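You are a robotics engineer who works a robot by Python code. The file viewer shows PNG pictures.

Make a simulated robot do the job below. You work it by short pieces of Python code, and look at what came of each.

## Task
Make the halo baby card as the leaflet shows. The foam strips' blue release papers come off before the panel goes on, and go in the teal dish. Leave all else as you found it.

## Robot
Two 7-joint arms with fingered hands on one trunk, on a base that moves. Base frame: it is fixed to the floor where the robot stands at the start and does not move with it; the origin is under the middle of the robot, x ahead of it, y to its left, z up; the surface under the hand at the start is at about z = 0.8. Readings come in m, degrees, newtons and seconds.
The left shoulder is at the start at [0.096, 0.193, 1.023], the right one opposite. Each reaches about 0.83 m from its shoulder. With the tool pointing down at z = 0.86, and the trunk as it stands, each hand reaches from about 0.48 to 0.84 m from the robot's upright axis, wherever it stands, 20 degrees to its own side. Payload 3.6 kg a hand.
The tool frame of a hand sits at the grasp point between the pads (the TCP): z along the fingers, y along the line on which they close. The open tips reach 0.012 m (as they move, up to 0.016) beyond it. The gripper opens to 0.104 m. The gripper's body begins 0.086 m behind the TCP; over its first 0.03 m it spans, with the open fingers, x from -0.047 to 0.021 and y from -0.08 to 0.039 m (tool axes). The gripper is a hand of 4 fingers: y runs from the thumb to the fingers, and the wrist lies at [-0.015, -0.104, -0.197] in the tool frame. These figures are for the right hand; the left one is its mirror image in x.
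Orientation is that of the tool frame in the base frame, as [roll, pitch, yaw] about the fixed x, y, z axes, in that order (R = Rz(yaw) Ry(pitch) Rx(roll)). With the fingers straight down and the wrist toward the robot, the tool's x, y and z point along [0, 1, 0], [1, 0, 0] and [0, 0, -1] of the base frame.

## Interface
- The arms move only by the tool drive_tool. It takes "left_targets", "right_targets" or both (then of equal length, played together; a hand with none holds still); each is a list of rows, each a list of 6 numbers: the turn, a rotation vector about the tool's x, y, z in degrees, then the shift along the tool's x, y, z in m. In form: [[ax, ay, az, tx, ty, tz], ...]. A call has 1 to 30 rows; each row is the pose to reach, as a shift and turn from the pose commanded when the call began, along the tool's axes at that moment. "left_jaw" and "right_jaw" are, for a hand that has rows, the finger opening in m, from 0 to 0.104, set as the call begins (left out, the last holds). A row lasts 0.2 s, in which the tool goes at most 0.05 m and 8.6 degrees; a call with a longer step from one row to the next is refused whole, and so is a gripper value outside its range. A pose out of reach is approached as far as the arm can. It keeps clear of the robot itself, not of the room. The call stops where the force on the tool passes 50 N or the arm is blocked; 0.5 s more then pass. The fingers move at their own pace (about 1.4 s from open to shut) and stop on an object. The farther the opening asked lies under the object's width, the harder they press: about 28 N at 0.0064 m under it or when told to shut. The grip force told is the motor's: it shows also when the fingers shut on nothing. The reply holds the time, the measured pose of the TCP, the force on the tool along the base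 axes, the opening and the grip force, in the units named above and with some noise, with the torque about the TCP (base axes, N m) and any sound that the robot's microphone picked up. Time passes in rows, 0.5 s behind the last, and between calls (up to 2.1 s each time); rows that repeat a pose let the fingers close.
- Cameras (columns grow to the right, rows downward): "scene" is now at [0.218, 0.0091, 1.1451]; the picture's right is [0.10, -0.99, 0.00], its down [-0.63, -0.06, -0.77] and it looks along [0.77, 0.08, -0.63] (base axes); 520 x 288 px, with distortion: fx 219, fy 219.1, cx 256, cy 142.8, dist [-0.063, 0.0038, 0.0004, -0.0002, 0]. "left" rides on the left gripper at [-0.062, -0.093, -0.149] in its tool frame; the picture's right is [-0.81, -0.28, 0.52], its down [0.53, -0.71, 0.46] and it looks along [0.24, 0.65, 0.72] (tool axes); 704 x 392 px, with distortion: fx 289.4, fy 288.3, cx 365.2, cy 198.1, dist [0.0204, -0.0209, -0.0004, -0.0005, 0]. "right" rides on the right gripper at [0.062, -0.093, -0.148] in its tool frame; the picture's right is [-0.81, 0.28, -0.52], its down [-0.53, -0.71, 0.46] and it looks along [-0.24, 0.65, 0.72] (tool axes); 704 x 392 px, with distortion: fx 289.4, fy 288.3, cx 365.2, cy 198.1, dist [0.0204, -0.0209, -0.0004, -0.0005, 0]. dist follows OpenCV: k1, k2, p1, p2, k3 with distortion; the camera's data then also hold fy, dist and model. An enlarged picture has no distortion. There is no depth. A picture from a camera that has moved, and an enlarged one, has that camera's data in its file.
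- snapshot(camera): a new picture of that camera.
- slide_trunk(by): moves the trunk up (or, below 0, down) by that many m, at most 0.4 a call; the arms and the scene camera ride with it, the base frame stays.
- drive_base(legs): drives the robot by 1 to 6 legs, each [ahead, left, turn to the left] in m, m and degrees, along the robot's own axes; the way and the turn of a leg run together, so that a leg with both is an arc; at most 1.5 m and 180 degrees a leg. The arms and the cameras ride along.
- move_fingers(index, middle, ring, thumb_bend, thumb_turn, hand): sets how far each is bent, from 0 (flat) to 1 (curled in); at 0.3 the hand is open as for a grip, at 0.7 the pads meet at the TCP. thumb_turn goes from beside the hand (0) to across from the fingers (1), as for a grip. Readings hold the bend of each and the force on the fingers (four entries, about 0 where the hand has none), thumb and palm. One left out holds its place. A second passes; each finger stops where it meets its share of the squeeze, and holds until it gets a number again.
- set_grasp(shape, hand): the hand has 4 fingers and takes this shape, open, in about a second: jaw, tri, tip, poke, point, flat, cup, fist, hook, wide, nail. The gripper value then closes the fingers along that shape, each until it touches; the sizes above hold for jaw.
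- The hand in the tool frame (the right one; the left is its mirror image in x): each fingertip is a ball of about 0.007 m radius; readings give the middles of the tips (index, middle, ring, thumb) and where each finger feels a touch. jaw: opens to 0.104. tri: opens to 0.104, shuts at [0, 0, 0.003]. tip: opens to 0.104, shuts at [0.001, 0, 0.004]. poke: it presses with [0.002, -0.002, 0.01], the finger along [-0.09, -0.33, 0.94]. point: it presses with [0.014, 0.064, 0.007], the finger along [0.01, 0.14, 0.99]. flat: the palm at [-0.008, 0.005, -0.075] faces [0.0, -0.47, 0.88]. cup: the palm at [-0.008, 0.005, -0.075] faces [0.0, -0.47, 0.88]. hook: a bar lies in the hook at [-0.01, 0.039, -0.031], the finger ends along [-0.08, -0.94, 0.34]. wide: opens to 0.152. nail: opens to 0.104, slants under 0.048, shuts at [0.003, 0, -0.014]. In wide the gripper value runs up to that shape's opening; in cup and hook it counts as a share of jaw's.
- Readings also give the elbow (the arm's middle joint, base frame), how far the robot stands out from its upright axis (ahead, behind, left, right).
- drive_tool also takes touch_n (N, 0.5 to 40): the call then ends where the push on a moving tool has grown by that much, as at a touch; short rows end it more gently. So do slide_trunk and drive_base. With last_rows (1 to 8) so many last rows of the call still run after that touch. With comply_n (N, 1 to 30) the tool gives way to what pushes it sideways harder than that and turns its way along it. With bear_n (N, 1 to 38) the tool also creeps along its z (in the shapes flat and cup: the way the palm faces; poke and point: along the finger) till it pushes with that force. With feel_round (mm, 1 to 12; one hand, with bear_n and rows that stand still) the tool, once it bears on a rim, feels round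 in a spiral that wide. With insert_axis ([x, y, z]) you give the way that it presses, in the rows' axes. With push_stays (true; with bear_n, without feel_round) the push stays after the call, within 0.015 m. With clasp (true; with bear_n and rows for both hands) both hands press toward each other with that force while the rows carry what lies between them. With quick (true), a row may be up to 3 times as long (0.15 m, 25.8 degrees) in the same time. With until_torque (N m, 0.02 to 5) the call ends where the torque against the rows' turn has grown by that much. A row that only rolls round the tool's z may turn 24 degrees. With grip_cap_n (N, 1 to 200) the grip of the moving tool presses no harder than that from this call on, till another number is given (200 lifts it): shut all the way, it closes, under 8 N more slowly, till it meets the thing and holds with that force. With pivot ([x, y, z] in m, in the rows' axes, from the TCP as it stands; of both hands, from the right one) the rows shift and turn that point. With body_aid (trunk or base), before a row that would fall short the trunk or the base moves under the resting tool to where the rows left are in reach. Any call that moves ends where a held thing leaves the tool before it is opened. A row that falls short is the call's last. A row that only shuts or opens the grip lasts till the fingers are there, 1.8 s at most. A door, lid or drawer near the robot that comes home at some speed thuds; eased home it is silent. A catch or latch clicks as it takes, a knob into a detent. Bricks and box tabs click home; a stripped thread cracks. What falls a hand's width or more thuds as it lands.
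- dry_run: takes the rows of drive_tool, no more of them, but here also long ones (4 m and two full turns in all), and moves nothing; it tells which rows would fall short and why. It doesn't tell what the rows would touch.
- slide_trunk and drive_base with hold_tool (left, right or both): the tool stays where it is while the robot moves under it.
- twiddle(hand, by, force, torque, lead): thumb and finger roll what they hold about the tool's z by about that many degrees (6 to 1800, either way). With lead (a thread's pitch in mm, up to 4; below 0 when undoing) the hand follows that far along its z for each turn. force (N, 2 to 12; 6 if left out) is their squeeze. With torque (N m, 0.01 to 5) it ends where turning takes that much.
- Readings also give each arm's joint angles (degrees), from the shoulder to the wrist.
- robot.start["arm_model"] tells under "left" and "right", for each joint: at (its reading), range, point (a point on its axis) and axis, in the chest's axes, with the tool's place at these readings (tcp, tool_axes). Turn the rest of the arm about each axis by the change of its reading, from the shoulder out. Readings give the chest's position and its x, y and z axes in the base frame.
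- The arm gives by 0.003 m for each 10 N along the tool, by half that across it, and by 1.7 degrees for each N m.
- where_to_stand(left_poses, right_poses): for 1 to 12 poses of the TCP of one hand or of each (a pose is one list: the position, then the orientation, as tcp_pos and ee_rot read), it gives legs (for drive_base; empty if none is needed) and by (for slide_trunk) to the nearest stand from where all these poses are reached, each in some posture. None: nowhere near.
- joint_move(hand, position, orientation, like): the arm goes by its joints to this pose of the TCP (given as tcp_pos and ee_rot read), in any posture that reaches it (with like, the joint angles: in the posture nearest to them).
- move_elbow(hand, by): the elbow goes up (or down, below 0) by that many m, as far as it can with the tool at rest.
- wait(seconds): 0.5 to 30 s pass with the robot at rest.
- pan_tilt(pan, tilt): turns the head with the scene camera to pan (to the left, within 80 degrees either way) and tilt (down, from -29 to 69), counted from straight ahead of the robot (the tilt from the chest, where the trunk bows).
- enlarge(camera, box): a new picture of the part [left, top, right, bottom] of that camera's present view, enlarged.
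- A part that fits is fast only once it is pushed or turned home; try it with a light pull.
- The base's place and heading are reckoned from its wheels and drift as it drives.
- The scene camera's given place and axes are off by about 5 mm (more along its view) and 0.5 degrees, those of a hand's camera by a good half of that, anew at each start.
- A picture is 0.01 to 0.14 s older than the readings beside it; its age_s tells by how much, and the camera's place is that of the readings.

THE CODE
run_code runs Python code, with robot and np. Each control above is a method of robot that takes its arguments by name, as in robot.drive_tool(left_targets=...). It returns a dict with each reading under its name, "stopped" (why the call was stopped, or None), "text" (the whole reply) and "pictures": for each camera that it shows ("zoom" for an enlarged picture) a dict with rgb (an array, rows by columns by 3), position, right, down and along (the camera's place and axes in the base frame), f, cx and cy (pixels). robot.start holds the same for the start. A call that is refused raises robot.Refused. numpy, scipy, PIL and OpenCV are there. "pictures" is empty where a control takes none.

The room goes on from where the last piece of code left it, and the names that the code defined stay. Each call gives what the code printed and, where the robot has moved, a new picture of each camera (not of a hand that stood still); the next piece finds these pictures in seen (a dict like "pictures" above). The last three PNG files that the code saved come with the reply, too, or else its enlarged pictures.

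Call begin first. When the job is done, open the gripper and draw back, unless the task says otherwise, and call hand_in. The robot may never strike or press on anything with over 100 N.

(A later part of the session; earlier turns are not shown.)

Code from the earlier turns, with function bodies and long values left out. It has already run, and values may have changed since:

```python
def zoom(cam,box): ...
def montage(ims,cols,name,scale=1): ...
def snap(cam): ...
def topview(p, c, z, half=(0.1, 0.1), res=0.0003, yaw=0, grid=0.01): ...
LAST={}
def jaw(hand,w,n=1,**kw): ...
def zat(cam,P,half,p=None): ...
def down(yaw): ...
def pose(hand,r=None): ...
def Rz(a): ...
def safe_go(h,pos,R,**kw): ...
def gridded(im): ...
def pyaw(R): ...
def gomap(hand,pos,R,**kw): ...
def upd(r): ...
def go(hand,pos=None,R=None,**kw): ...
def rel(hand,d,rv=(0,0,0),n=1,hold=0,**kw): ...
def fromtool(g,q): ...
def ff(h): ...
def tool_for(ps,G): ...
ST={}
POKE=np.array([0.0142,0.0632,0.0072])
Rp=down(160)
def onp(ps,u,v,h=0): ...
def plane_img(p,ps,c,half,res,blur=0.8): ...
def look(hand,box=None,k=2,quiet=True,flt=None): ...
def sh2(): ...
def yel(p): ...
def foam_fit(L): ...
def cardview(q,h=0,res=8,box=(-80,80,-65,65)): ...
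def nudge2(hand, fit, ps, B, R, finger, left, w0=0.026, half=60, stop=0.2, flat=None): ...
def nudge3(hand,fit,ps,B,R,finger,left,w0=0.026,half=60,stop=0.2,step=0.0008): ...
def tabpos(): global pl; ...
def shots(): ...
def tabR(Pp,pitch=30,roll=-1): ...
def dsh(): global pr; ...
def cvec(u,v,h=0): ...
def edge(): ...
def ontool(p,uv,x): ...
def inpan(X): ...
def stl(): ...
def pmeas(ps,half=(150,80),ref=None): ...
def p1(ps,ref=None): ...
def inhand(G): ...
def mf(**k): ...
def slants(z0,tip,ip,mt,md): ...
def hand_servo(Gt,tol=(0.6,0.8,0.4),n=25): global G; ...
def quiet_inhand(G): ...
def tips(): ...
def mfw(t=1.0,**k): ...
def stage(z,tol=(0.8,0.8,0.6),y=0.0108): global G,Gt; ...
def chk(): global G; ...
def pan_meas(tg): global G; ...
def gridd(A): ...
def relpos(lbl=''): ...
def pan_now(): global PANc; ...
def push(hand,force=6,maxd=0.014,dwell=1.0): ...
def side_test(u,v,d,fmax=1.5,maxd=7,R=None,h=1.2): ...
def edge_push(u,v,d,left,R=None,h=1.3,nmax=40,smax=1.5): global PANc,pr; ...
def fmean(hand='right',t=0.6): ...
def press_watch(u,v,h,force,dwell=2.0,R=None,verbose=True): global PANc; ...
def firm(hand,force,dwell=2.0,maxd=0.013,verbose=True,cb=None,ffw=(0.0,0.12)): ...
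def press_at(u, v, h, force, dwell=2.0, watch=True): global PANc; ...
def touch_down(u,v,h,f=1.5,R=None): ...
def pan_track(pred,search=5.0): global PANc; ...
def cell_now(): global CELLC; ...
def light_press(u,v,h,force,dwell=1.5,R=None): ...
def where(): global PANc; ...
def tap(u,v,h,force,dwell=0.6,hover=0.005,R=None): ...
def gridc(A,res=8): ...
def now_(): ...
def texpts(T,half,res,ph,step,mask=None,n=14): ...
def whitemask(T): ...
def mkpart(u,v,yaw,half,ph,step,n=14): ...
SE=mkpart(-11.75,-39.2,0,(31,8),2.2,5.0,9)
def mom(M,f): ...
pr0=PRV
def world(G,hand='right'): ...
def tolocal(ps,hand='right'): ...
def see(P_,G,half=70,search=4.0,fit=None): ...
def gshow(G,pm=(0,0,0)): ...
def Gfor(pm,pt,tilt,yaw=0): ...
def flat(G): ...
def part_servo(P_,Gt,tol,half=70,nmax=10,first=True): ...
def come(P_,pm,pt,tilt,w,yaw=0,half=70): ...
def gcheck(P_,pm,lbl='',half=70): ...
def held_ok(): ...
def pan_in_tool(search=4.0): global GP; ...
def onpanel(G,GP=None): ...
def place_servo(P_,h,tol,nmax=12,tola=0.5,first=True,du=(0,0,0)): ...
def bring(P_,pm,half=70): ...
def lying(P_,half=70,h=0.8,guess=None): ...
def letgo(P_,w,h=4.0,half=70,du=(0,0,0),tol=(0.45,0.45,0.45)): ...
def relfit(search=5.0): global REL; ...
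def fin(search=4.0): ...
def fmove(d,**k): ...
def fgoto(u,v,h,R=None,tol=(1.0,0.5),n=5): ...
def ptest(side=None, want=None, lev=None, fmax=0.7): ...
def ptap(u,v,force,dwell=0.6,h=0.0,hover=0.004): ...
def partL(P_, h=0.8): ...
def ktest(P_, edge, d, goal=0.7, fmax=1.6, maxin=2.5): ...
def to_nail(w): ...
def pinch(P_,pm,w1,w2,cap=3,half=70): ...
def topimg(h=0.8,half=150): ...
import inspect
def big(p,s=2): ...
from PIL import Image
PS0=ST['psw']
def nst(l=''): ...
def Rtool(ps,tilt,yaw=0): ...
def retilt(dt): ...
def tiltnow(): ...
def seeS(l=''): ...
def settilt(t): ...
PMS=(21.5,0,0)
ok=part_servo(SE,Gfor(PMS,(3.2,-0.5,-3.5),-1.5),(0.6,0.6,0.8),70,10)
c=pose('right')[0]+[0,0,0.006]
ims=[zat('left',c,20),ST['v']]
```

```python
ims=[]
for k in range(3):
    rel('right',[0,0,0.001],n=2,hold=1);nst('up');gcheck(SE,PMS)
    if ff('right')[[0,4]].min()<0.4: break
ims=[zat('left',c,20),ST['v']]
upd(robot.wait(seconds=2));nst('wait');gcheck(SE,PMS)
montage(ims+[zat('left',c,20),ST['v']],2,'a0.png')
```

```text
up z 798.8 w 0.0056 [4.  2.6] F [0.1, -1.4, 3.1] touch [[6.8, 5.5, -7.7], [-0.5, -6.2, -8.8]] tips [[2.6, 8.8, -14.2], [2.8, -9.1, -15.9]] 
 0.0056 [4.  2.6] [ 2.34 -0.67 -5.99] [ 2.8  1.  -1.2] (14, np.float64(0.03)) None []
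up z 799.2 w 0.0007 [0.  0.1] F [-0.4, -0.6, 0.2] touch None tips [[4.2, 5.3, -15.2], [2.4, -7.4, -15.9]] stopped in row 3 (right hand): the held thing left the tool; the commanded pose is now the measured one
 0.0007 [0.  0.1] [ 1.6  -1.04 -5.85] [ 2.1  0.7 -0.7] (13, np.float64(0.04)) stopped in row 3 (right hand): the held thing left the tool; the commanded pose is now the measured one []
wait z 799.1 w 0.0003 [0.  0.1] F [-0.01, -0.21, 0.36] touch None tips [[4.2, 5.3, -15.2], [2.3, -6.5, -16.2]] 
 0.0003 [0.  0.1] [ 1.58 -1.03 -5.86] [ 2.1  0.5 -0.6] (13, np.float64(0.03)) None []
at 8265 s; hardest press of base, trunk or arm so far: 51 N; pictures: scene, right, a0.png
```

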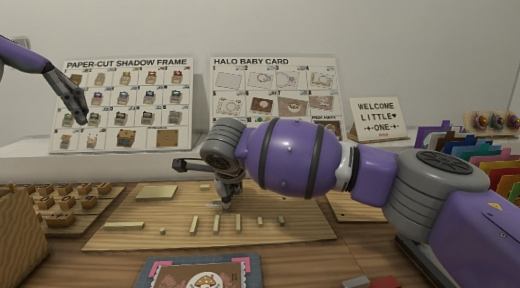

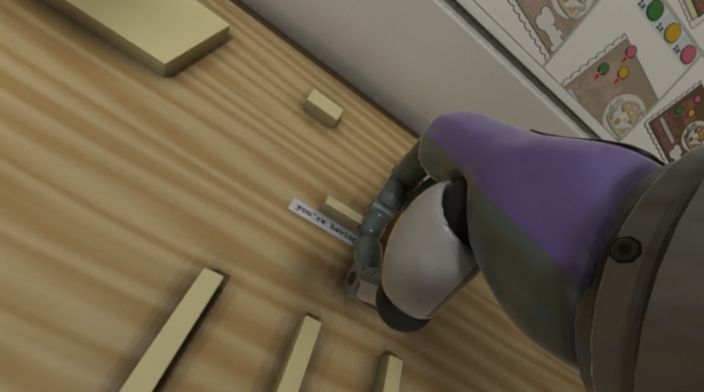

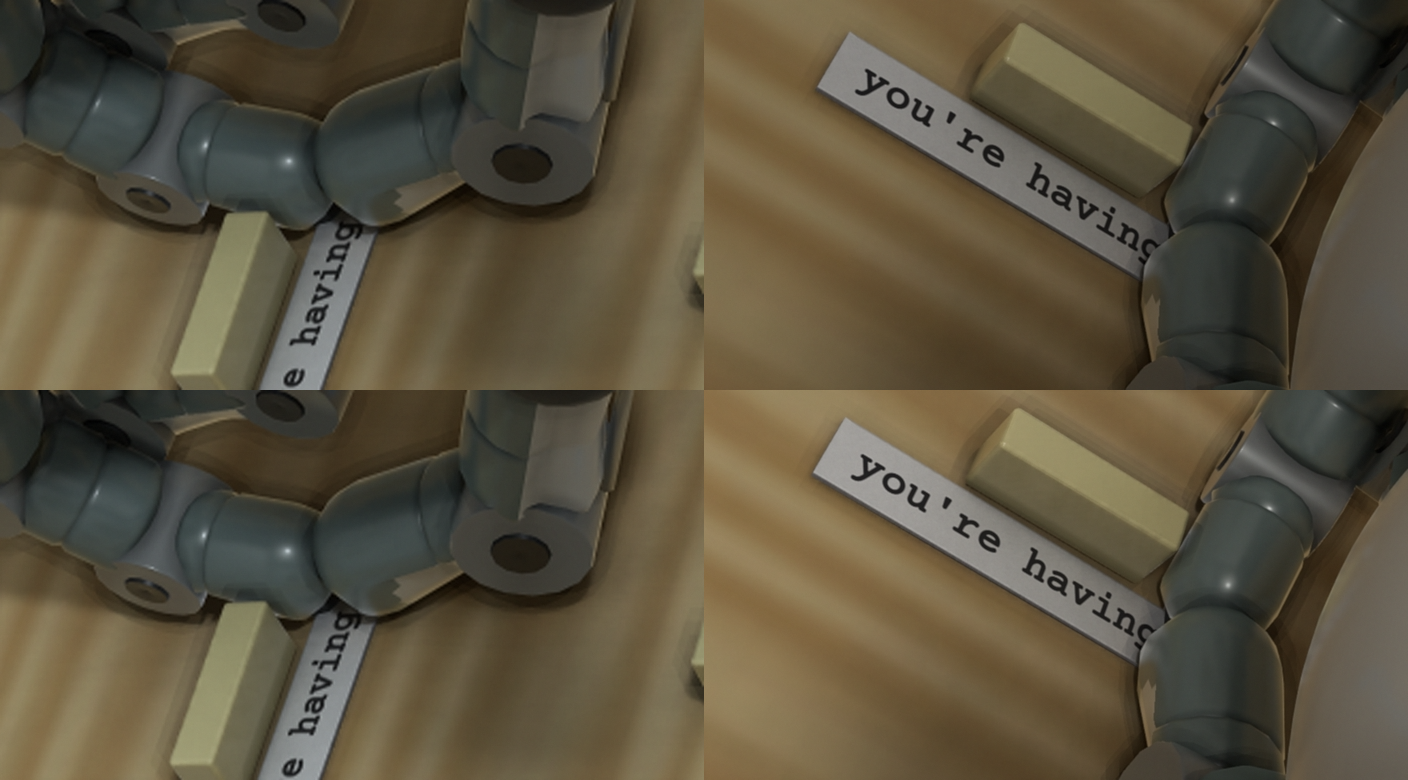

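```python
rel('right',[0,0,0.004],n=2);jaw('right',0.0125,3);rel('right',[0,0,0.03],n=4)
G=see(SE,tolocal(PS0),70,5.0);PS0=(world(G)[0],Rz(pyaw(world(G)[1])-90));print(PS0[0],pyaw(PS0[1]))
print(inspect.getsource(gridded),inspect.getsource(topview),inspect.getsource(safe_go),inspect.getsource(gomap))
safe_go('right',[0.50,-0.20,0.96],down(100))
ps_=snap('scene');pl_=snap('left');pr_=snap('right')
```

```text
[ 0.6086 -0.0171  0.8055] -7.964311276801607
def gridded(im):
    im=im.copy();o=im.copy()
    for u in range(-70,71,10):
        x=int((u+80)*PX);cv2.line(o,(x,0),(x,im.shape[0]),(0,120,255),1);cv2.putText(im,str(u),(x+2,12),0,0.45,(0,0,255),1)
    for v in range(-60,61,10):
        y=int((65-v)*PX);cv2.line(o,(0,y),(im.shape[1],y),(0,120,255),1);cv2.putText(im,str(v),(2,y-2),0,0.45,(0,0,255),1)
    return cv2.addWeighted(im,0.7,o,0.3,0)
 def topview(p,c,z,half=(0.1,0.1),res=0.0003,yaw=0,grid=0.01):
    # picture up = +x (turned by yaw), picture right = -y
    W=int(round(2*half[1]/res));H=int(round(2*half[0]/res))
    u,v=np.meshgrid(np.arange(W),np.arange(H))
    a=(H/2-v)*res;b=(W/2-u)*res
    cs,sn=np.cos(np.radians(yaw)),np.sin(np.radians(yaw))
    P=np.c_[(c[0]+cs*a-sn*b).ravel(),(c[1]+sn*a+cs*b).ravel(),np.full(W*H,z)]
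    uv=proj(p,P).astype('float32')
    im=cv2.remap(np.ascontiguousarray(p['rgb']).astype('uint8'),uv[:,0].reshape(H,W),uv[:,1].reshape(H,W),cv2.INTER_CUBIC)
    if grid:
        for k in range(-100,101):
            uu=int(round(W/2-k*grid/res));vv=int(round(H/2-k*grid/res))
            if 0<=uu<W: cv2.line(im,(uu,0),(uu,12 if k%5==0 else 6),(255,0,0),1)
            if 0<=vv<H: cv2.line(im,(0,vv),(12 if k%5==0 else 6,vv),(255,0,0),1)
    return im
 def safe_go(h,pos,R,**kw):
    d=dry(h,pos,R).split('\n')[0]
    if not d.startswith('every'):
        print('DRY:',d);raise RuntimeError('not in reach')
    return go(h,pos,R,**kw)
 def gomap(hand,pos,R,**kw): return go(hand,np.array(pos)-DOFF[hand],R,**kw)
at 8276 s; hardest press of base, trunk or arm so far: 51 N; pictures: scene, right, 18992_zoom.png
```

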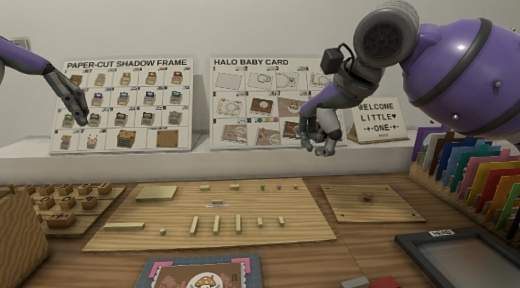

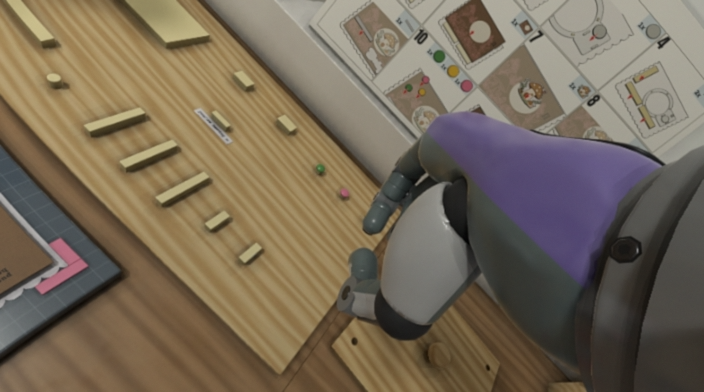

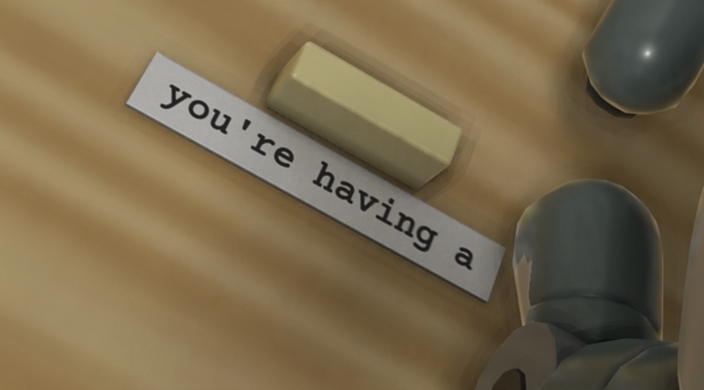

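```python
safe_go('right',[0.53,-0.32,0.93],down(100))
q=look('right');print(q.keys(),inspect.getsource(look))
T=topview(q,(0.58,-0.17),0.8041,(0.13,0.20),0.0003,yaw=0);Image.fromarray(T).save('a0.png')
zs=zoom('scene',[180,165,440,260]);T=topview(zs,(0.58,-0.17),0.8041,(0.13,0.20),0.0003,yaw=0);Image.fromarray(T).save('a1.png')
```

```text
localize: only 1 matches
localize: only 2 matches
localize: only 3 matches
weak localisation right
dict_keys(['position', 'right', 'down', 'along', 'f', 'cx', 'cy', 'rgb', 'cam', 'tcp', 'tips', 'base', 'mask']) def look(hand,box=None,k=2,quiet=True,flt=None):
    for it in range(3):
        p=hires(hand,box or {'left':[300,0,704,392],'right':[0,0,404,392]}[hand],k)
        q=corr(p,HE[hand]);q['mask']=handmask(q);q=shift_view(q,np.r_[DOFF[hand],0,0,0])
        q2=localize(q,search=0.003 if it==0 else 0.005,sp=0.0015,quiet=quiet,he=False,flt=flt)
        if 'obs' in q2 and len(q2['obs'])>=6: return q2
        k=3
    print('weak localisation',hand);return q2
at 8297 s; hardest press of base, trunk or arm so far: 51 N; pictures: scene, right, a0.png, a1.png
```

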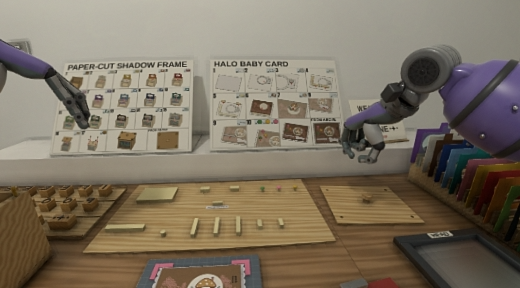

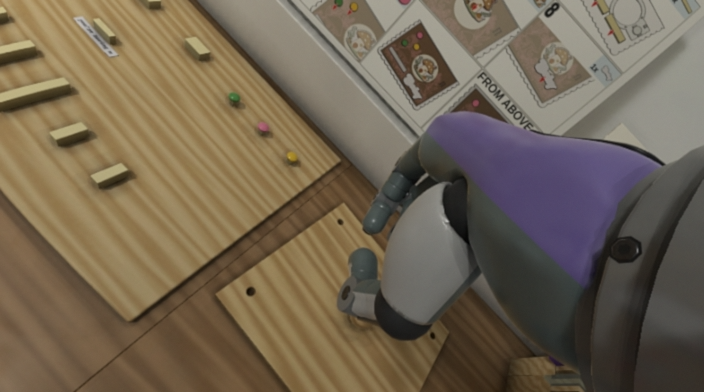

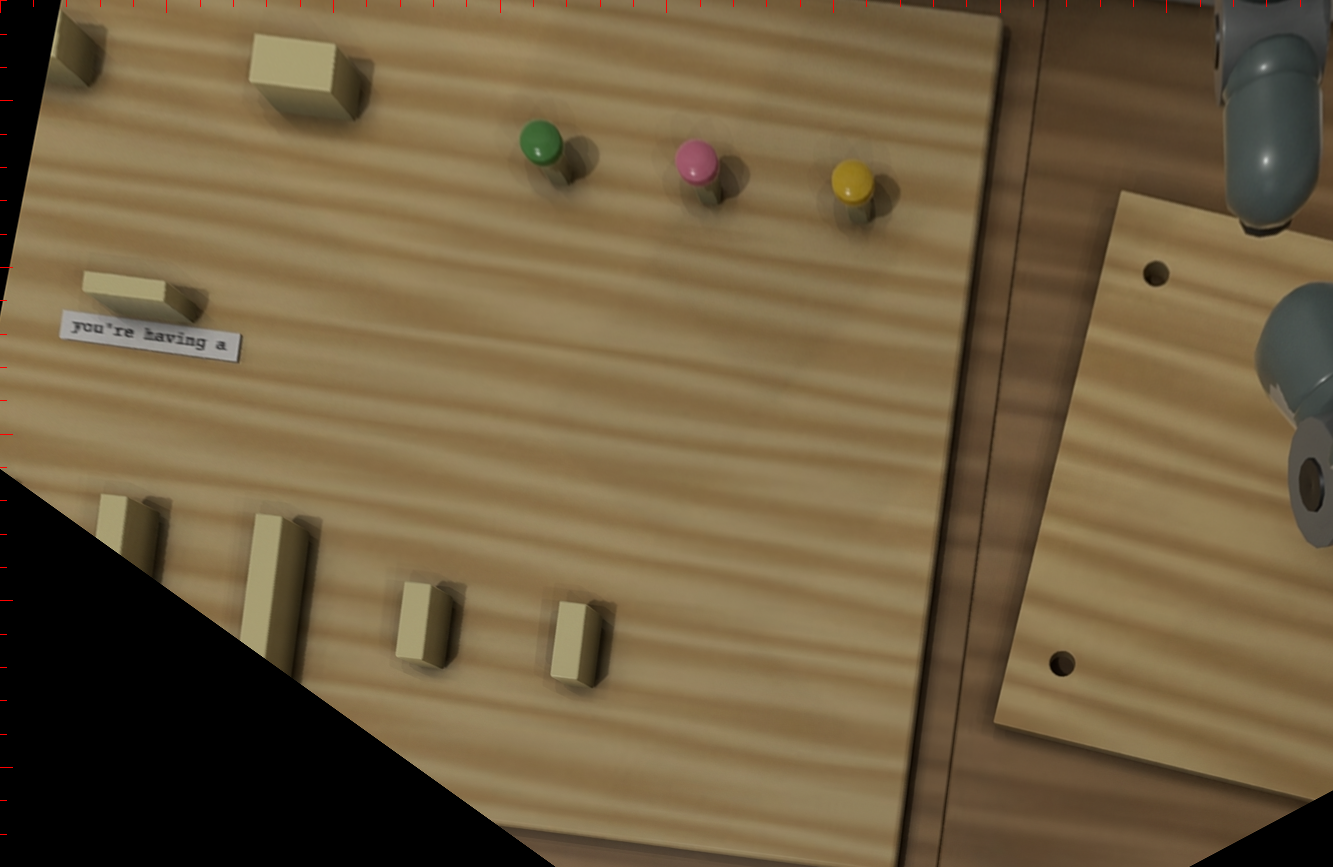

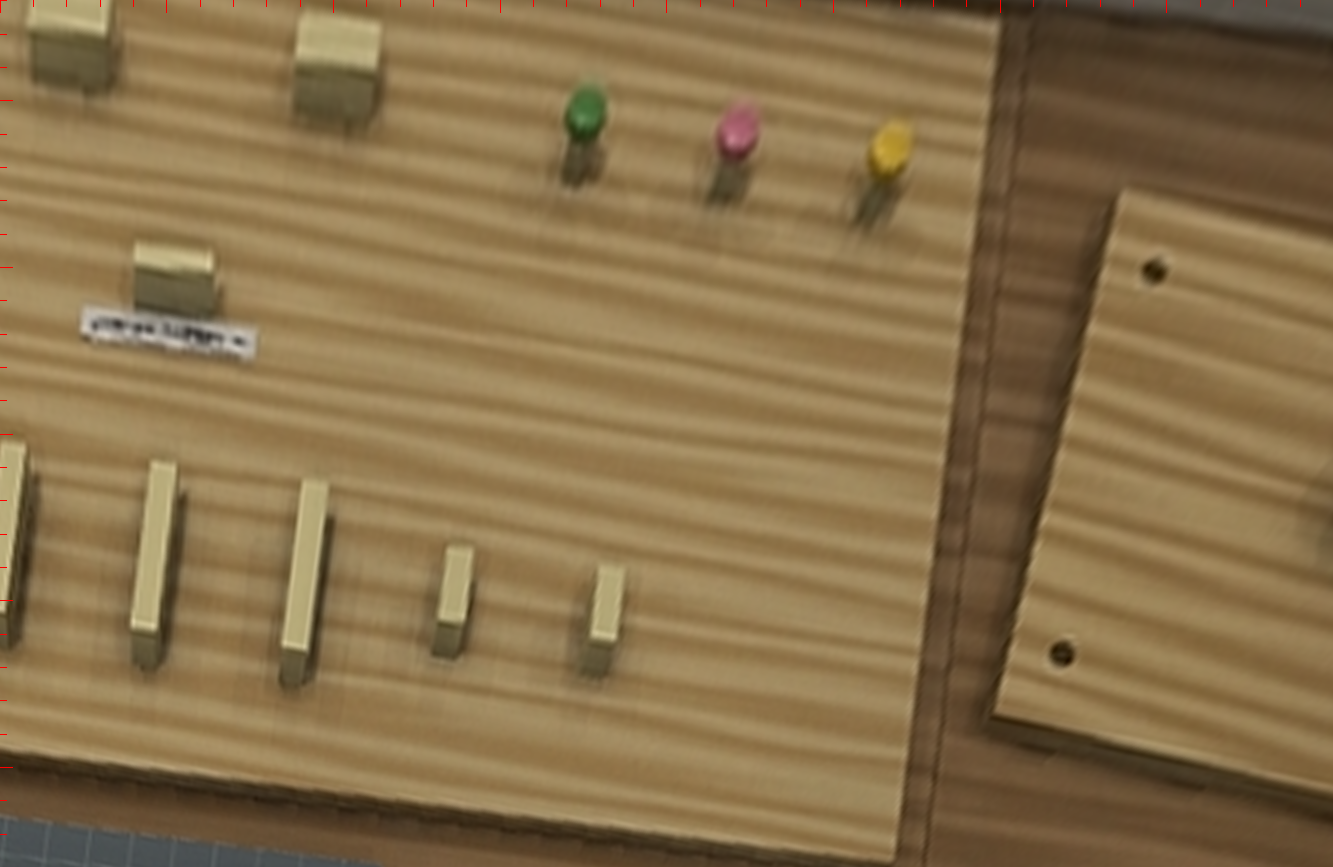

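```python
QD=q
def sclamp(u,w=0.0055,bear=4):
    global PMS
    PMS=(u,0,0)
    part_servo(SE,Gfor(PMS,(3.0,-0.5,8),-1.5),(1.2,1.2,1.5),70,4)
    part_servo(SE,Gfor(PMS,(3.0,-0.5,-3.0),-1.5),(0.8,0.9,1.0),70,8)
    upd(robot.drive_tool(right_targets=[[0]*6]*10,bear_n=bear));nst('bear');gcheck(SE,PMS)
    upd(robot.drive_tool(right_targets=[[0]*6]*8,bear_n=bear,right_jaw=w,grip_cap_n=3));nst('close');gcheck(SE,PMS)
def sdrag(d,step=0.002,bear=5):
    c,Rq=pose('right');d=np.r_[d,0.0];n=int(np.ceil(np.linalg.norm(d)/step));assert n<=29
    rows=[[0,0,0]+list(Rq.T@d*(k+1)/n) for k in range(n)];rows+=rows[-1:]
    upd(robot.drive_tool(right_targets=rows,bear_n=bear));nst('drag')
    try: gcheck(SE,PMS)
    except Exception as e: print(e);return False
    p_=world(ST['G']);ST['psw']=(p_[0],Rz(pyaw(p_[1])-90));print('   strip',p_[0].round(4),round(pyaw(p_[1]),1),'pinch',onp(ST['psw'],*PMS).round(4));return not LAST['stopped']
ST['psw']=PS0
tp_,R_=tool_for(PS0,Gfor((21.5,0,0),(3,-0.5,30),-1.5));safe_go('right',tp_+[0,0,0.03],R_);go('right',tp_,R_)
sclamp(21.5)
sdrag([-0.004,-0.02])
montage([zat('left',pose('right')[0],30),ST['v']],2,'a0.png')
```

```text
right t=8301.9 pos=[0.6044, -0.0391, 0.8619] rot=[178.5, 0.4, 82.4] F=[0.2, 0.5, 0.4] w=0.0126 gf=0.0 ff=[0.0, 0.1, 0.0, 0.1, 0.0, 0.0]
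   err [-0.0005  0.0022 -0.0036]
right t=8304.2 pos=[0.6041, -0.0414, 0.8164] rot=[178.3, -0.3, 82.0] F=[0.2, -0.8, -1.1] w=0.0126 gf=0.1 ff=[0.0, 0.0, 0.0, 0.0, 0.1, 0.0]
   err [-0.0014 -0.      0.0029]
   0 [ 0.97 -1.19  3.59] [ 0.27 -0.24 -0.06] [0.  0.1] -1.1
   1 [ 0.76 -0.11  1.53] [ 0.27 -0.24 -0.04] [0. 0.] -0.1
servo ok after 1 [ 0.76 -0.11  1.53] [ 0.27 -0.24 -0.04]
   0 [-0.49 -1.61  0.55] [-0.27  0.24  0.01] [0. 0.] -0.3
   1 [-0.25  0.33 -0.55] [-0.34  0.45 -0.21] [0.1 0.1] 0.7
servo ok after 1 [-0.25  0.33 -0.55] [-0.34  0.45 -0.21]
bear z 798.6 w 0.0129 [3.2 2.3] F [0.08, -0.04, 3.07] touch [[6.4, 10.6, -8.0], [1.9, -15.1, -8.8]] tips [[3.0, 12.8, -13.5], [1.7, -13.5, -14.8]] 
 0.0129 [3.2 2.3] [ 2.75 -1.2  -6.  ] [ 1.8 -0.1  0. ] (15, np.float64(0.05)) None []
close z 798.3 w 0.0095 [2.7 1.5] F [0.0, -0.25, 3.48] touch [[6.4, 13.9, -7.6], [2.0, -9.9, -8.0]] tips [[4.5, 9.8, -15.0], [3.0, -10.4, -16.8]] 
 0.0095 [2.7 1.5] [ 2.7  -0.97 -7.03] [ 1.8 -0.2 -0.4] (14, np.float64(0.05)) None []
drag z 797.5 w 0.0088 [3.7 2. ] F [1.0, 2.0, 5.7] touch [[7.1, 13.0, -8.2], [2.7, -9.8, -8.8]] tips [[4.3, 8.8, -16.6], [2.9, -10.1, -17.4]] 
piece lost
at 8321 s; hardest press of base, trunk or arm so far: 51 N; pictures: scene, right, a0.png
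```

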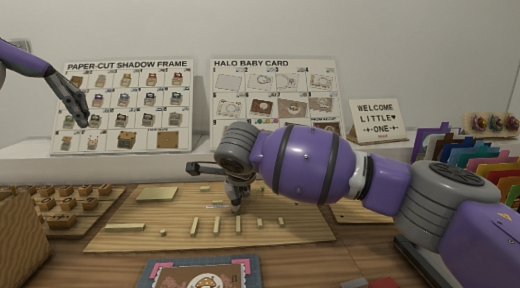

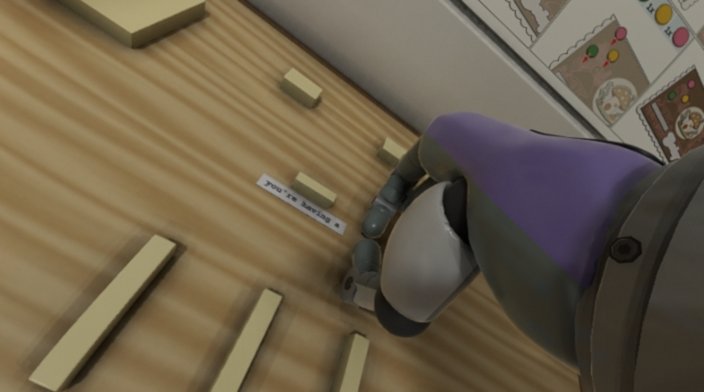

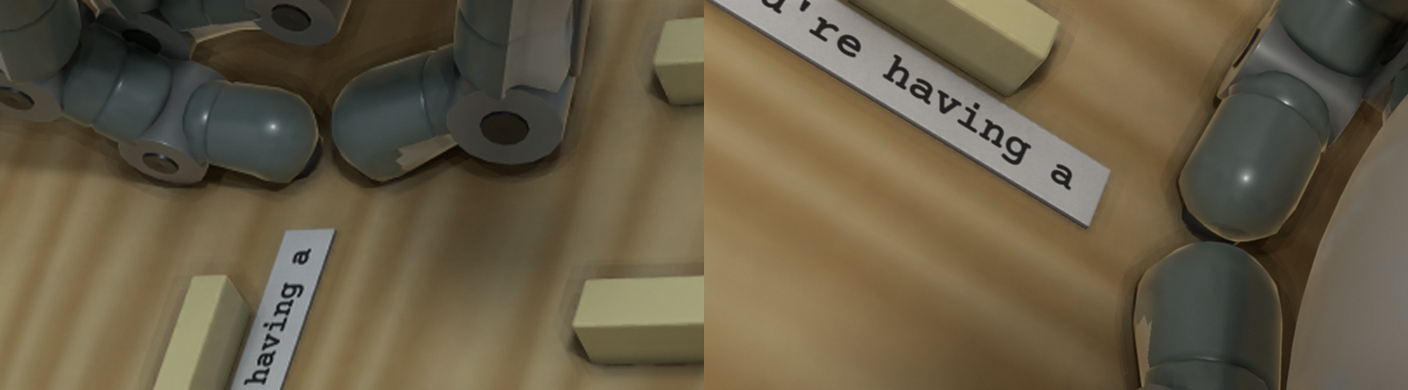

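```python
def sopen(h=0.008):
    jaw('right',0.0125,3,grip_cap_n=4);rel('right',[0,0,h],n=3)
def sclamp(u,w=0.0,bear=3,cap=4):
    global PMS
    PMS=(u,0,0)
    part_servo(SE,Gfor(PMS,(3.0,-0.5,-1.5),-1.5),(0.9,1.0,1.2),70,8)
    upd(robot.drive_tool(right_targets=[[0]*6]*10,bear_n=bear));nst('bear');gcheck(SE,PMS)
    upd(robot.drive_tool(right_targets=[[0]*6]*10,bear_n=bear,right_jaw=w,grip_cap_n=cap));nst('close');gcheck(SE,PMS)
sopen(0.006)
sclamp(21.5)
if 0.004<LAST['right_grip_width']<0.0075: sdrag([-0.003,-0.012],bear=4)
montage([zat('left',pose('right')[0],30),ST['v']],2,'a0.png')
```

```text
0 [-0.15  0.31  0.04] [-0.17  0.23  0.12] [0.  0.1] -0.4
servo ok after 0 [-0.15  0.31  0.04] [-0.17  0.23  0.12]
bear z 798.9 w 0.0125 [2.5 1.1] F [0.34, 0.08, 1.86] touch [[6.8, 9.7, -6.6], [1.4, -14.1, -5.7]] tips [[2.7, 13.0, -13.5], [2.0, -13.6, -14.5]] 
 0.0125 [2.5 1.1] [ 2.79 -0.96 -5.74] [ 1.8 -0.3  0.2] (15, np.float64(0.04)) None []
close z 799.4 w 0.0019 [3.1 0. ] F [1.36, 0.12, 2.98] touch [[5.1, 2.6, -8.0], None] tips [[4.2, 6.7, -13.7], [3.0, -9.1, -16.7]] stopped in row 10 (right hand): the held thing left the tool; the commanded pose is now the measured one
 0.0019 [3.1 0. ] [ 3.82 -3.71 -5.93] [2.1 0.4 5.2] (14, np.float64(0.05)) stopped in row 10 (right hand): the held thing left the tool; the commanded pose is now the measured one []
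at 8336 s; hardest press of base, trunk or arm so far: 51 N; pictures: scene, right, a0.png
```

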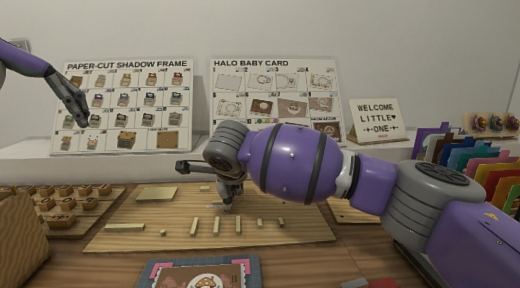

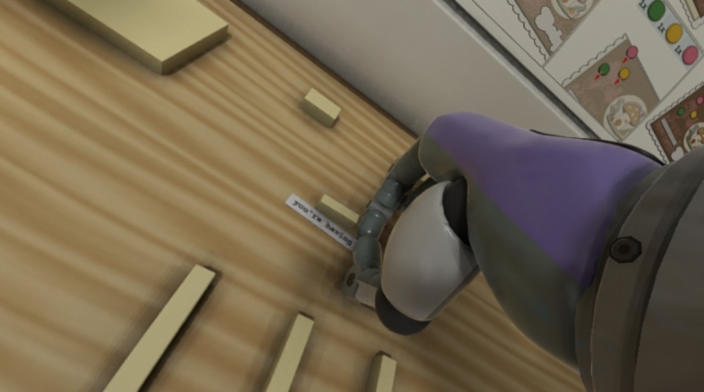

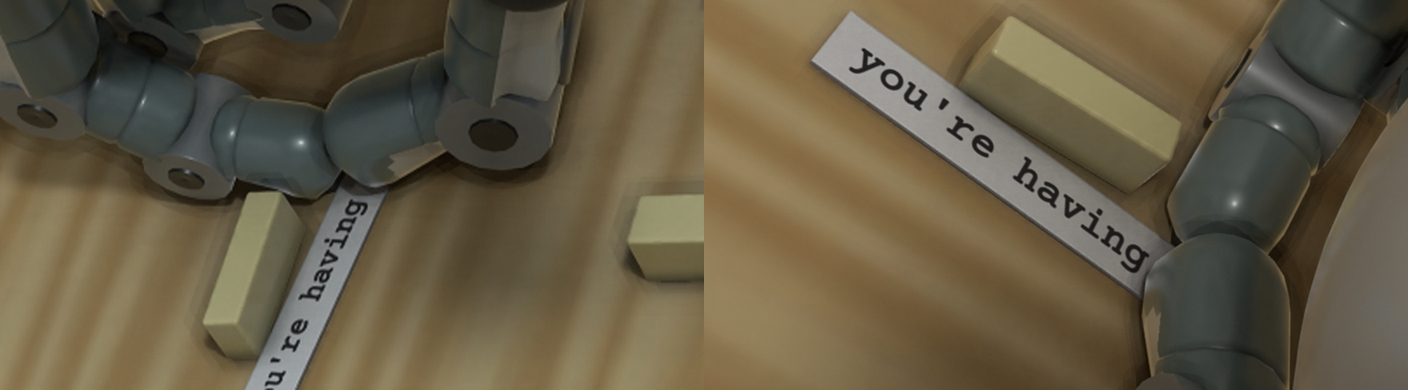

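```python
def sclamp(u,bear=4.5,cap=5,tilt=-3.0):
    global PMS
    PMS=(u,0,0)
    part_servo(SE,Gfor(PMS,(3.0,-0.7,-1.5),tilt),(0.9,1.0,1.2),70,8)
    upd(robot.drive_tool(right_targets=[[0]*6]*10,bear_n=bear));nst('bear');gcheck(SE,PMS)
    upd(robot.drive_tool(right_targets=[[0]*6]*8,bear_n=bear,right_jaw=0.007,grip_cap_n=cap));nst('near')
    upd(robot.drive_tool(right_targets=[[0]*6]*8,bear_n=bear,right_jaw=0.0,grip_cap_n=cap));nst('close');gcheck(SE,PMS)
rel('right',[0,0,0.003],n=2);sopen(0.003)
p_=world(see(SE,ST['G']));ST['psw']=(p_[0],Rz(pyaw(p_[1])-90))
sclamp(21.5)
if 0.004<LAST['right_grip_width']<0.008: sdrag([-0.003,-0.012],bear=5)
montage([zat('left',pose('right')[0],30),ST['v']],2,'a0.png')
```

```text
0 [ 0.23 -0.56  0.07] [-0.12 -0.07  0.59] [0. 0.] -0.8
servo ok after 0 [ 0.23 -0.56  0.07] [-0.12 -0.07  0.59]
bear z 799.9 w 0.0135 [0.1 4. ] F [-0.5, -0.13, 3.09] touch [None, [2.3, -14.8, -8.2]] tips [[2.9, 13.5, -14.0], [2.3, -14.7, -14.4]] 
 0.0135 [0.1 4. ] [ 2.49 -0.57 -5.52] [ 3.3 -0.2  0.9] (15, np.float64(0.03)) None []
near z 798.2 w 0.0064 [2.5 2.7] F [-0.06, 0.76, 4.2] touch [[6.4, 7.8, -8.3], [2.1, -8.5, -9.4]] tips [[4.2, 8.5, -13.5], [3.5, -8.6, -16.3]] 
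close z 796.7 w 0.0028 [6.3 0.7] F [2.36, -0.22, 4.41] touch [[5.6, 7.7, -7.4], [3.0, -3.2, -11.0]] tips [[4.0, 8.1, -15.3], [2.5, -5.6, -16.9]] 
 0.0028 [6.3 0.7] [ 3.02 -2.07 -6.66] [3.4 1.2 2.1] (14, np.float64(0.05)) None []
at 8354 s; hardest press of base, trunk or arm so far: 51 N; pictures: scene, right, a0.png
```

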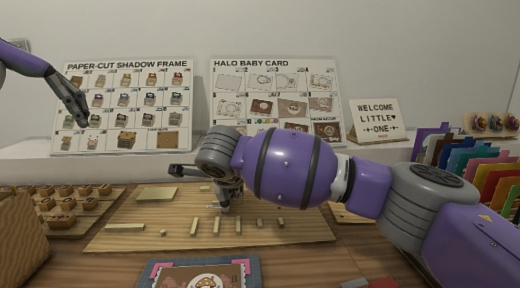

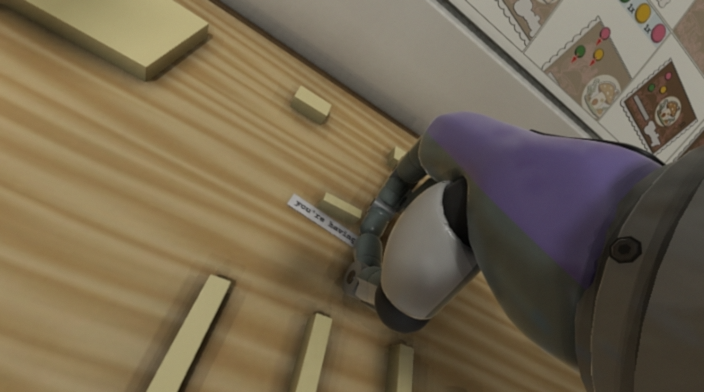

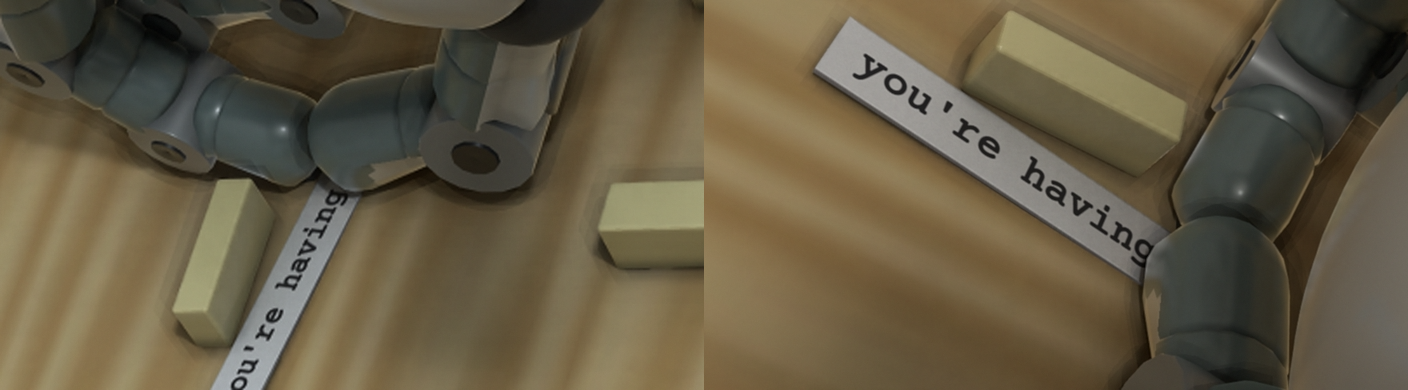

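```python
def sclamp(u,bear=4.5,cap=5,tilt=-3.0,w=0.0065,yaw=0):
    global PMS
    PMS=(u,0,0)
    part_servo(SE,Gfor(PMS,(3.0,-0.7,-1.5),tilt,yaw),(0.9,1.0,1.2),70,8)
    upd(robot.drive_tool(right_targets=[[0]*6]*10,bear_n=bear));nst('bear');gcheck(SE,PMS)
    upd(robot.drive_tool(right_targets=[[0]*6]*8,bear_n=bear,right_jaw=w,grip_cap_n=cap));nst('near');gcheck(SE,PMS)
def sredo():
    rel('right',[0,0,0.004],n=2);sopen(0.003)
    p_=world(see(SE,ST['G'],70,7.0));ST['psw']=(p_[0],Rz(pyaw(p_[1])-90));print(p_[0],pyaw(p_[1]))
sredo();sclamp(20.5,tilt=-3.5)
if 0.004<LAST['right_grip_width']<0.008: sdrag([-0.001,-0.006],bear=4.5,step=0.001)
montage([zat('left',pose('right')[0],30),ST['v']],2,'a0.png')
```

```text
[ 0.6069 -0.0156  0.8041] -16.87976578536121
   0 [ 0.05  0.49 -0.39] [-0.12 -0.38  0.76] [0. 0.] 1.1
servo ok after 0 [ 0.05  0.49 -0.39] [-0.12 -0.38  0.76]
bear z 799.5 w 0.0135 [0.1 5.2] F [-1.01, 0.01, 3.29] touch [None, [1.0, -15.3, -8.0]] tips [[2.7, 13.9, -14.2], [1.6, -14.2, -16.8]] 
 0.0135 [0.1 5.2] [ 2.32 -0.25 -5.41] [ 3.7 -0.5  1.1] (14, np.float64(0.03)) None []
near z 798.0 w 0.0062 [1.9 3.6] F [0.08, -0.35, 4.45] touch [[7.7, 8.7, -8.2], [0.6, -8.1, -9.2]] tips [[3.5, 9.4, -14.6], [3.1, -8.4, -16.9]] 
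 0.0062 [1.9 3.6] [ 2.66 -1.26 -6.89] [3.5 0.6 1.6] (14, np.float64(0.05)) None []
drag z 796.8 w 0.0068 [1.9 3.2] F [0.8, 2.2, 5.0] touch [[7.0, 6.0, -8.3], [2.7, -9.2, -8.7]] tips [[4.4, 9.9, -15.7], [3.1, -8.4, -16.9]] 
piece not found
piece lost
at 8374 s; hardest press of base, trunk or arm so far: 51 N; pictures: scene, right, a0.png
```

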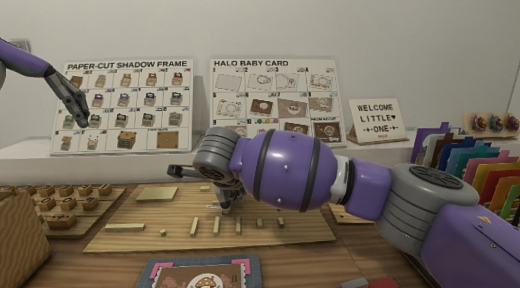

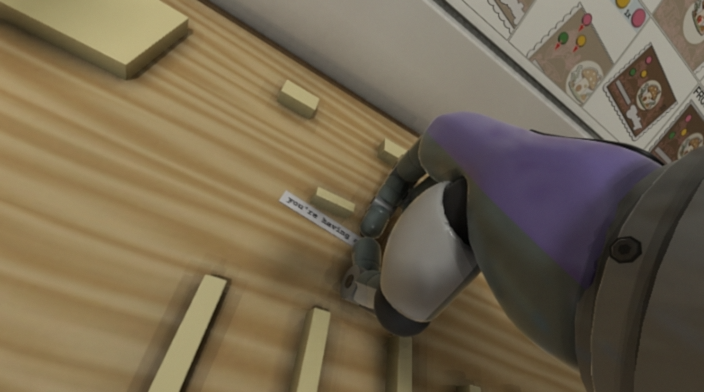

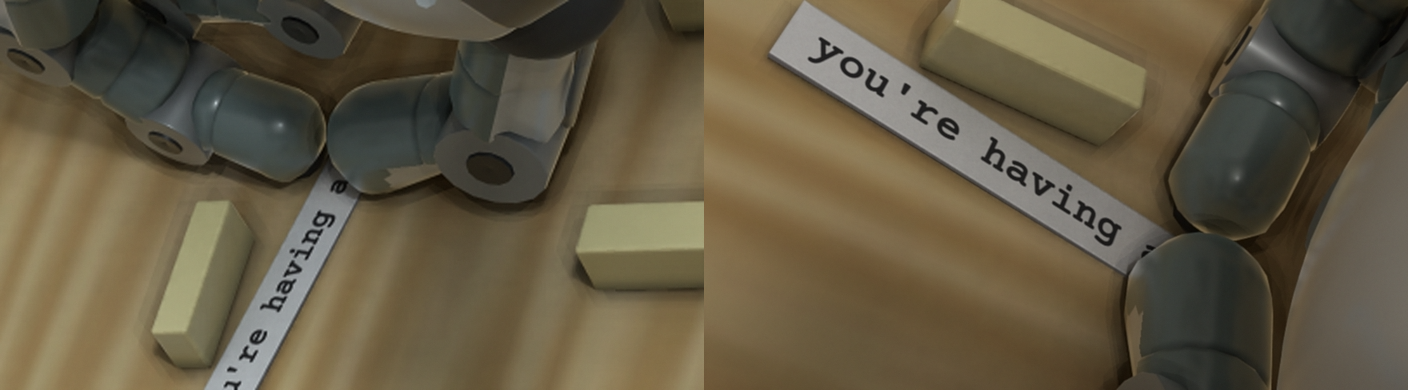

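```python
rel('right',[0,0,0.004],n=2);jaw('right',0.022,3,grip_cap_n=4);rel('right',[0,0,0.018],n=3)
def sfind(search=7.0,half=80,guess=None):
    G=see(SE,tolocal(guess or ST['psw']),half,search);p_=world(G);ST['G']=G;ST['psw']=(np.r_[p_[0][:2],0.8049],Rz(pyaw(p_[1])-90))
    # keep it on the board along the line of sight
    c,Rq=pose('right');o=c+Rq@(pr0['tcp'][1].T@(np.array(pr0['position'])-pr0['tcp'][0]));X=o+(p_[0]-o)*(0.8049-o[2])/(p_[0][2]-o[2]);ST['psw']=(X,ST['psw'][1])
    print('strip',X.round(4),round(pyaw(p_[1]),1),'raw z',p_[0][2].round(4),ST['n']);return ST['psw']
ps=sfind()
# rest corners in the strip's frame
v_=ST['v'];T=plane_img(v_,fromtool(tolocal(ps),pr0),(0,0),(35,20),0.05);Image.fromarray(T).save('a0.png')
tp_,R_=tool_for(ps,Gfor((-23,0,0),(3,2.0,14),0.5,8));go('right',tp_,R_,step=0.008)
montage([zat('left',pose('right')[0],30),zat('right',pose('right')[0],80)],2,'a1.png')
```

```text
strip [ 0.6054 -0.0155  0.8049] -17.5 raw z 0.8031 (15, np.float64(0.02))
at 8386 s; hardest press of base, trunk or arm so far: 51 N; pictures: scene, right, a0.png, a1.png
```

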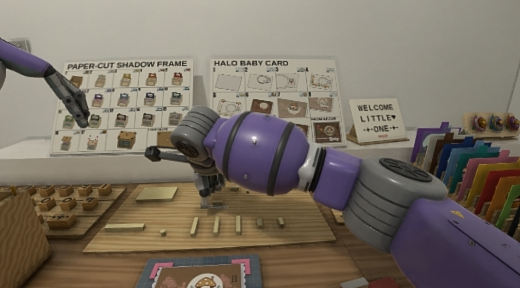

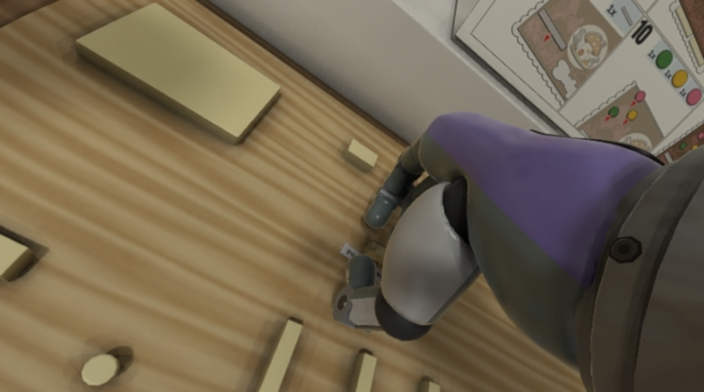

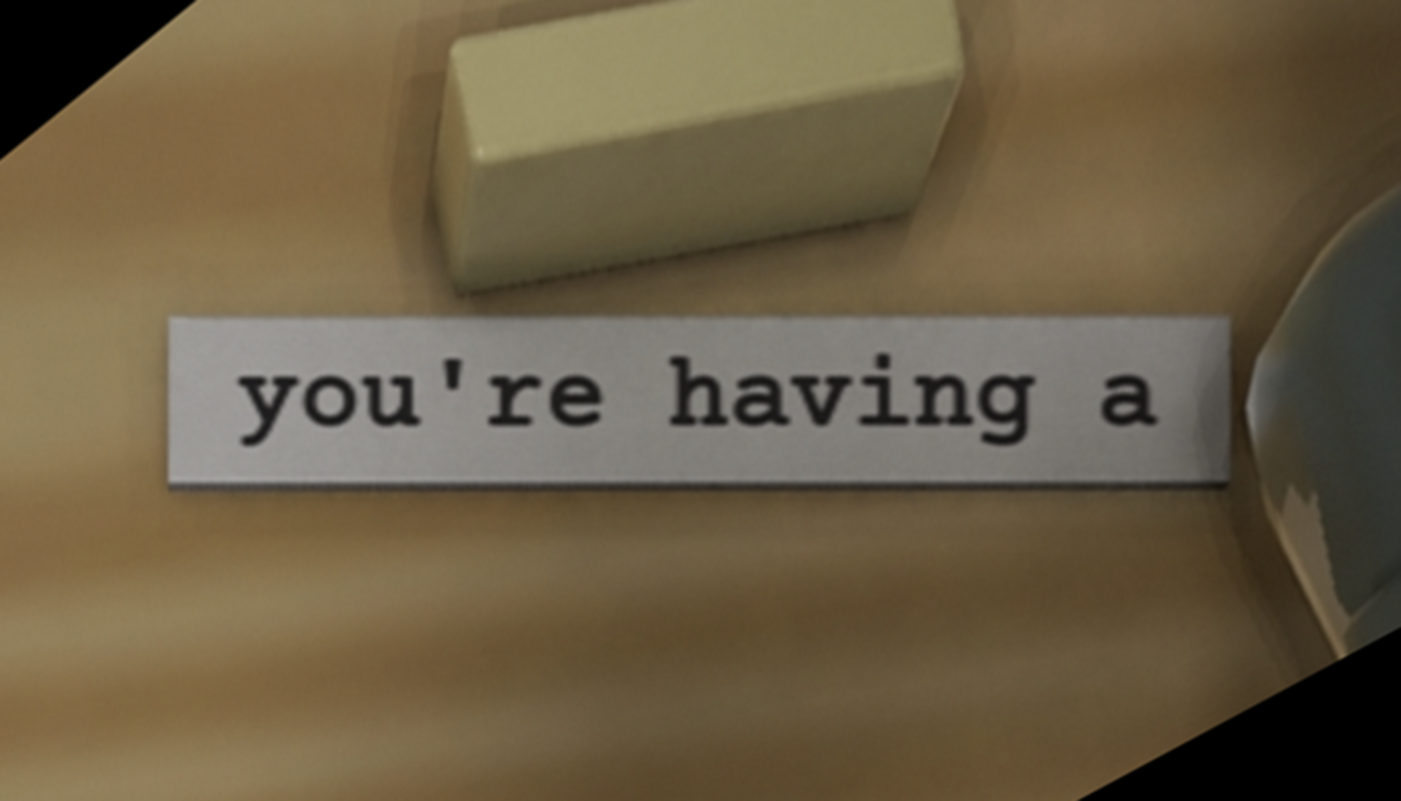

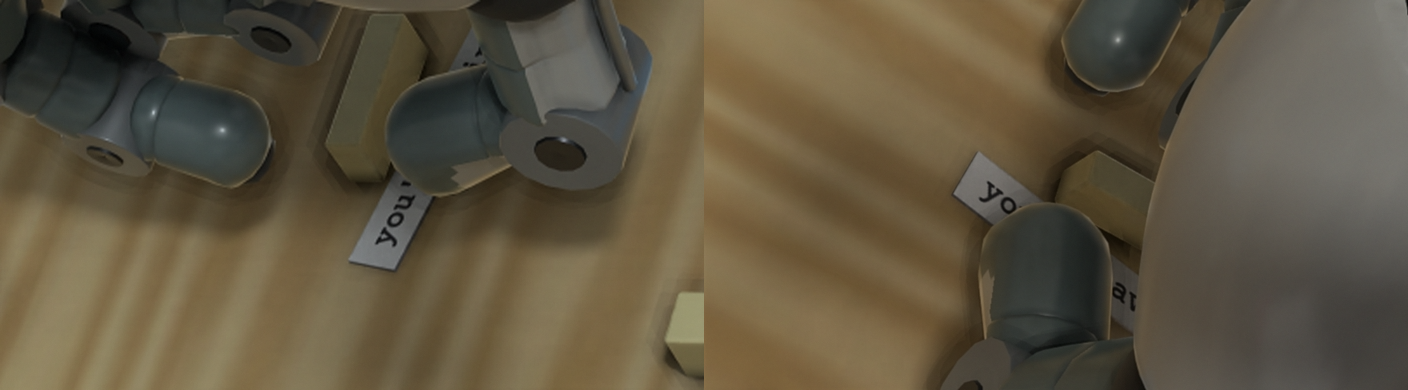

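```python
def bpush(d,step=0.0015,bear=2.5):
    c,Rq=pose('right');d=np.r_[d[:2],0.0];n=int(np.ceil(np.linalg.norm(d)/step));assert n<=29
    rows=[[0,0,0]+list(Rq.T@d*(k+1)/n) for k in range(n)];rows+=rows[-1:]
    upd(robot.drive_tool(right_targets=rows,bear_n=bear));nst('push')
tp_,R_=tool_for(ps,Gfor((-22,0,0),(3,2.0,-2.5),0.5,8));go('right',tp_,R_,step=0.003,touch_n=2.5);nst('down')
upd(robot.drive_tool(right_targets=[[0]*6]*10,bear_n=2.5));nst('bear')
ims=[zat('left',pose('right')[0],30)]
if pose('right')[0][2]<0.802:
    bpush(-0.012*pose('right')[1][:,1]);ims+=[zat('left',pose('right')[0],30)]
montage(ims,2,'a0.png')
```

```text
down z 800.2 w 0.0218 [0. 0.] F [-0.1, -0.4, 0.8] touch None tips [[2.4, 17.9, -13.0], [2.8, -18.8, -14.6]] 
bear z 798.9 w 0.0223 [3.7 0. ] F [0.21, -0.06, 2.02] touch [[5.5, 13.4, -6.8], None] tips [[1.8, 17.8, -14.6], [2.8, -18.8, -14.6]] 
push z 799.6 w 0.0211 [0.8 0. ] F [-0.4, 0.0, 1.7] touch [[5.6, 12.9, -6.9], None] tips [[3.2, 16.1, -13.7], [2.8, -18.8, -14.6]]
at 8396 s; hardest press of base, trunk or arm so far: 51 N; pictures: scene, right, a0.png
```

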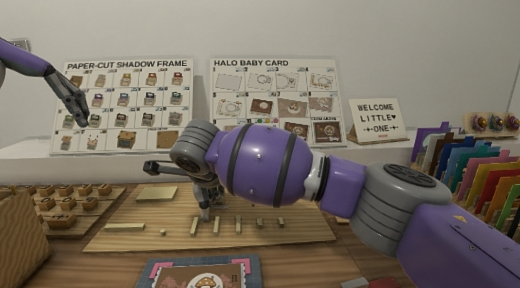

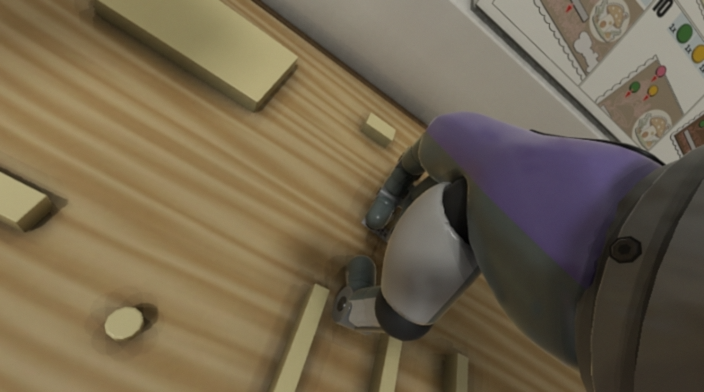

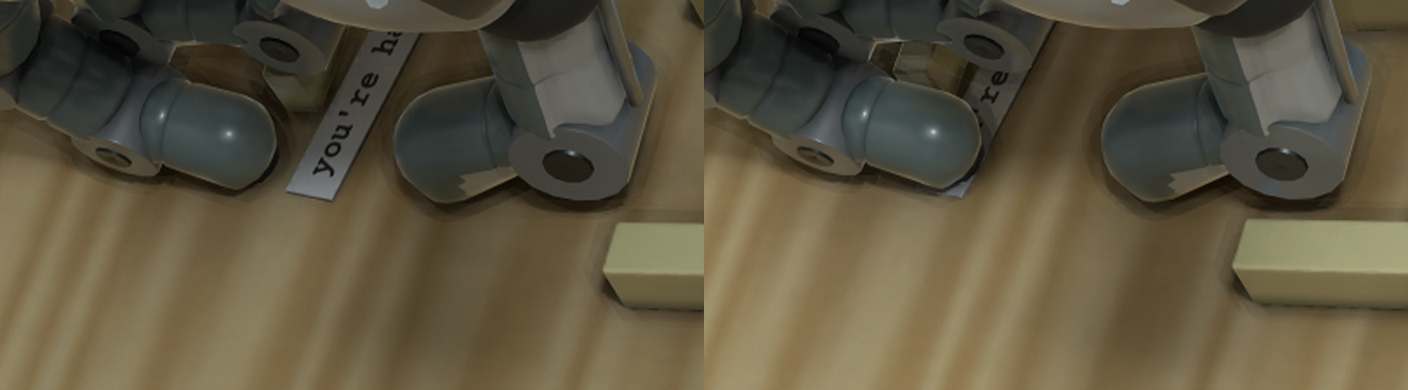

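```python
rel('right',[0,0,0.005],n=3);rel('right',[0,-0.03,0.03],n=4)
ps=sfind()
print(POKE,Rp)
```

```text
strip [ 0.6074 -0.0177  0.8049] -17.5 raw z 0.806 (14, np.float64(0.03))
[0.0142 0.0632 0.0072] [[-0.9397  0.342   0.    ]
 [ 0.342   0.9397  0.    ]
 [ 0.      0.     -1.    ]]
at 8401 s; hardest press of base, trunk or arm so far: 51 N; pictures: scene, right, 19108_zoom.png
```

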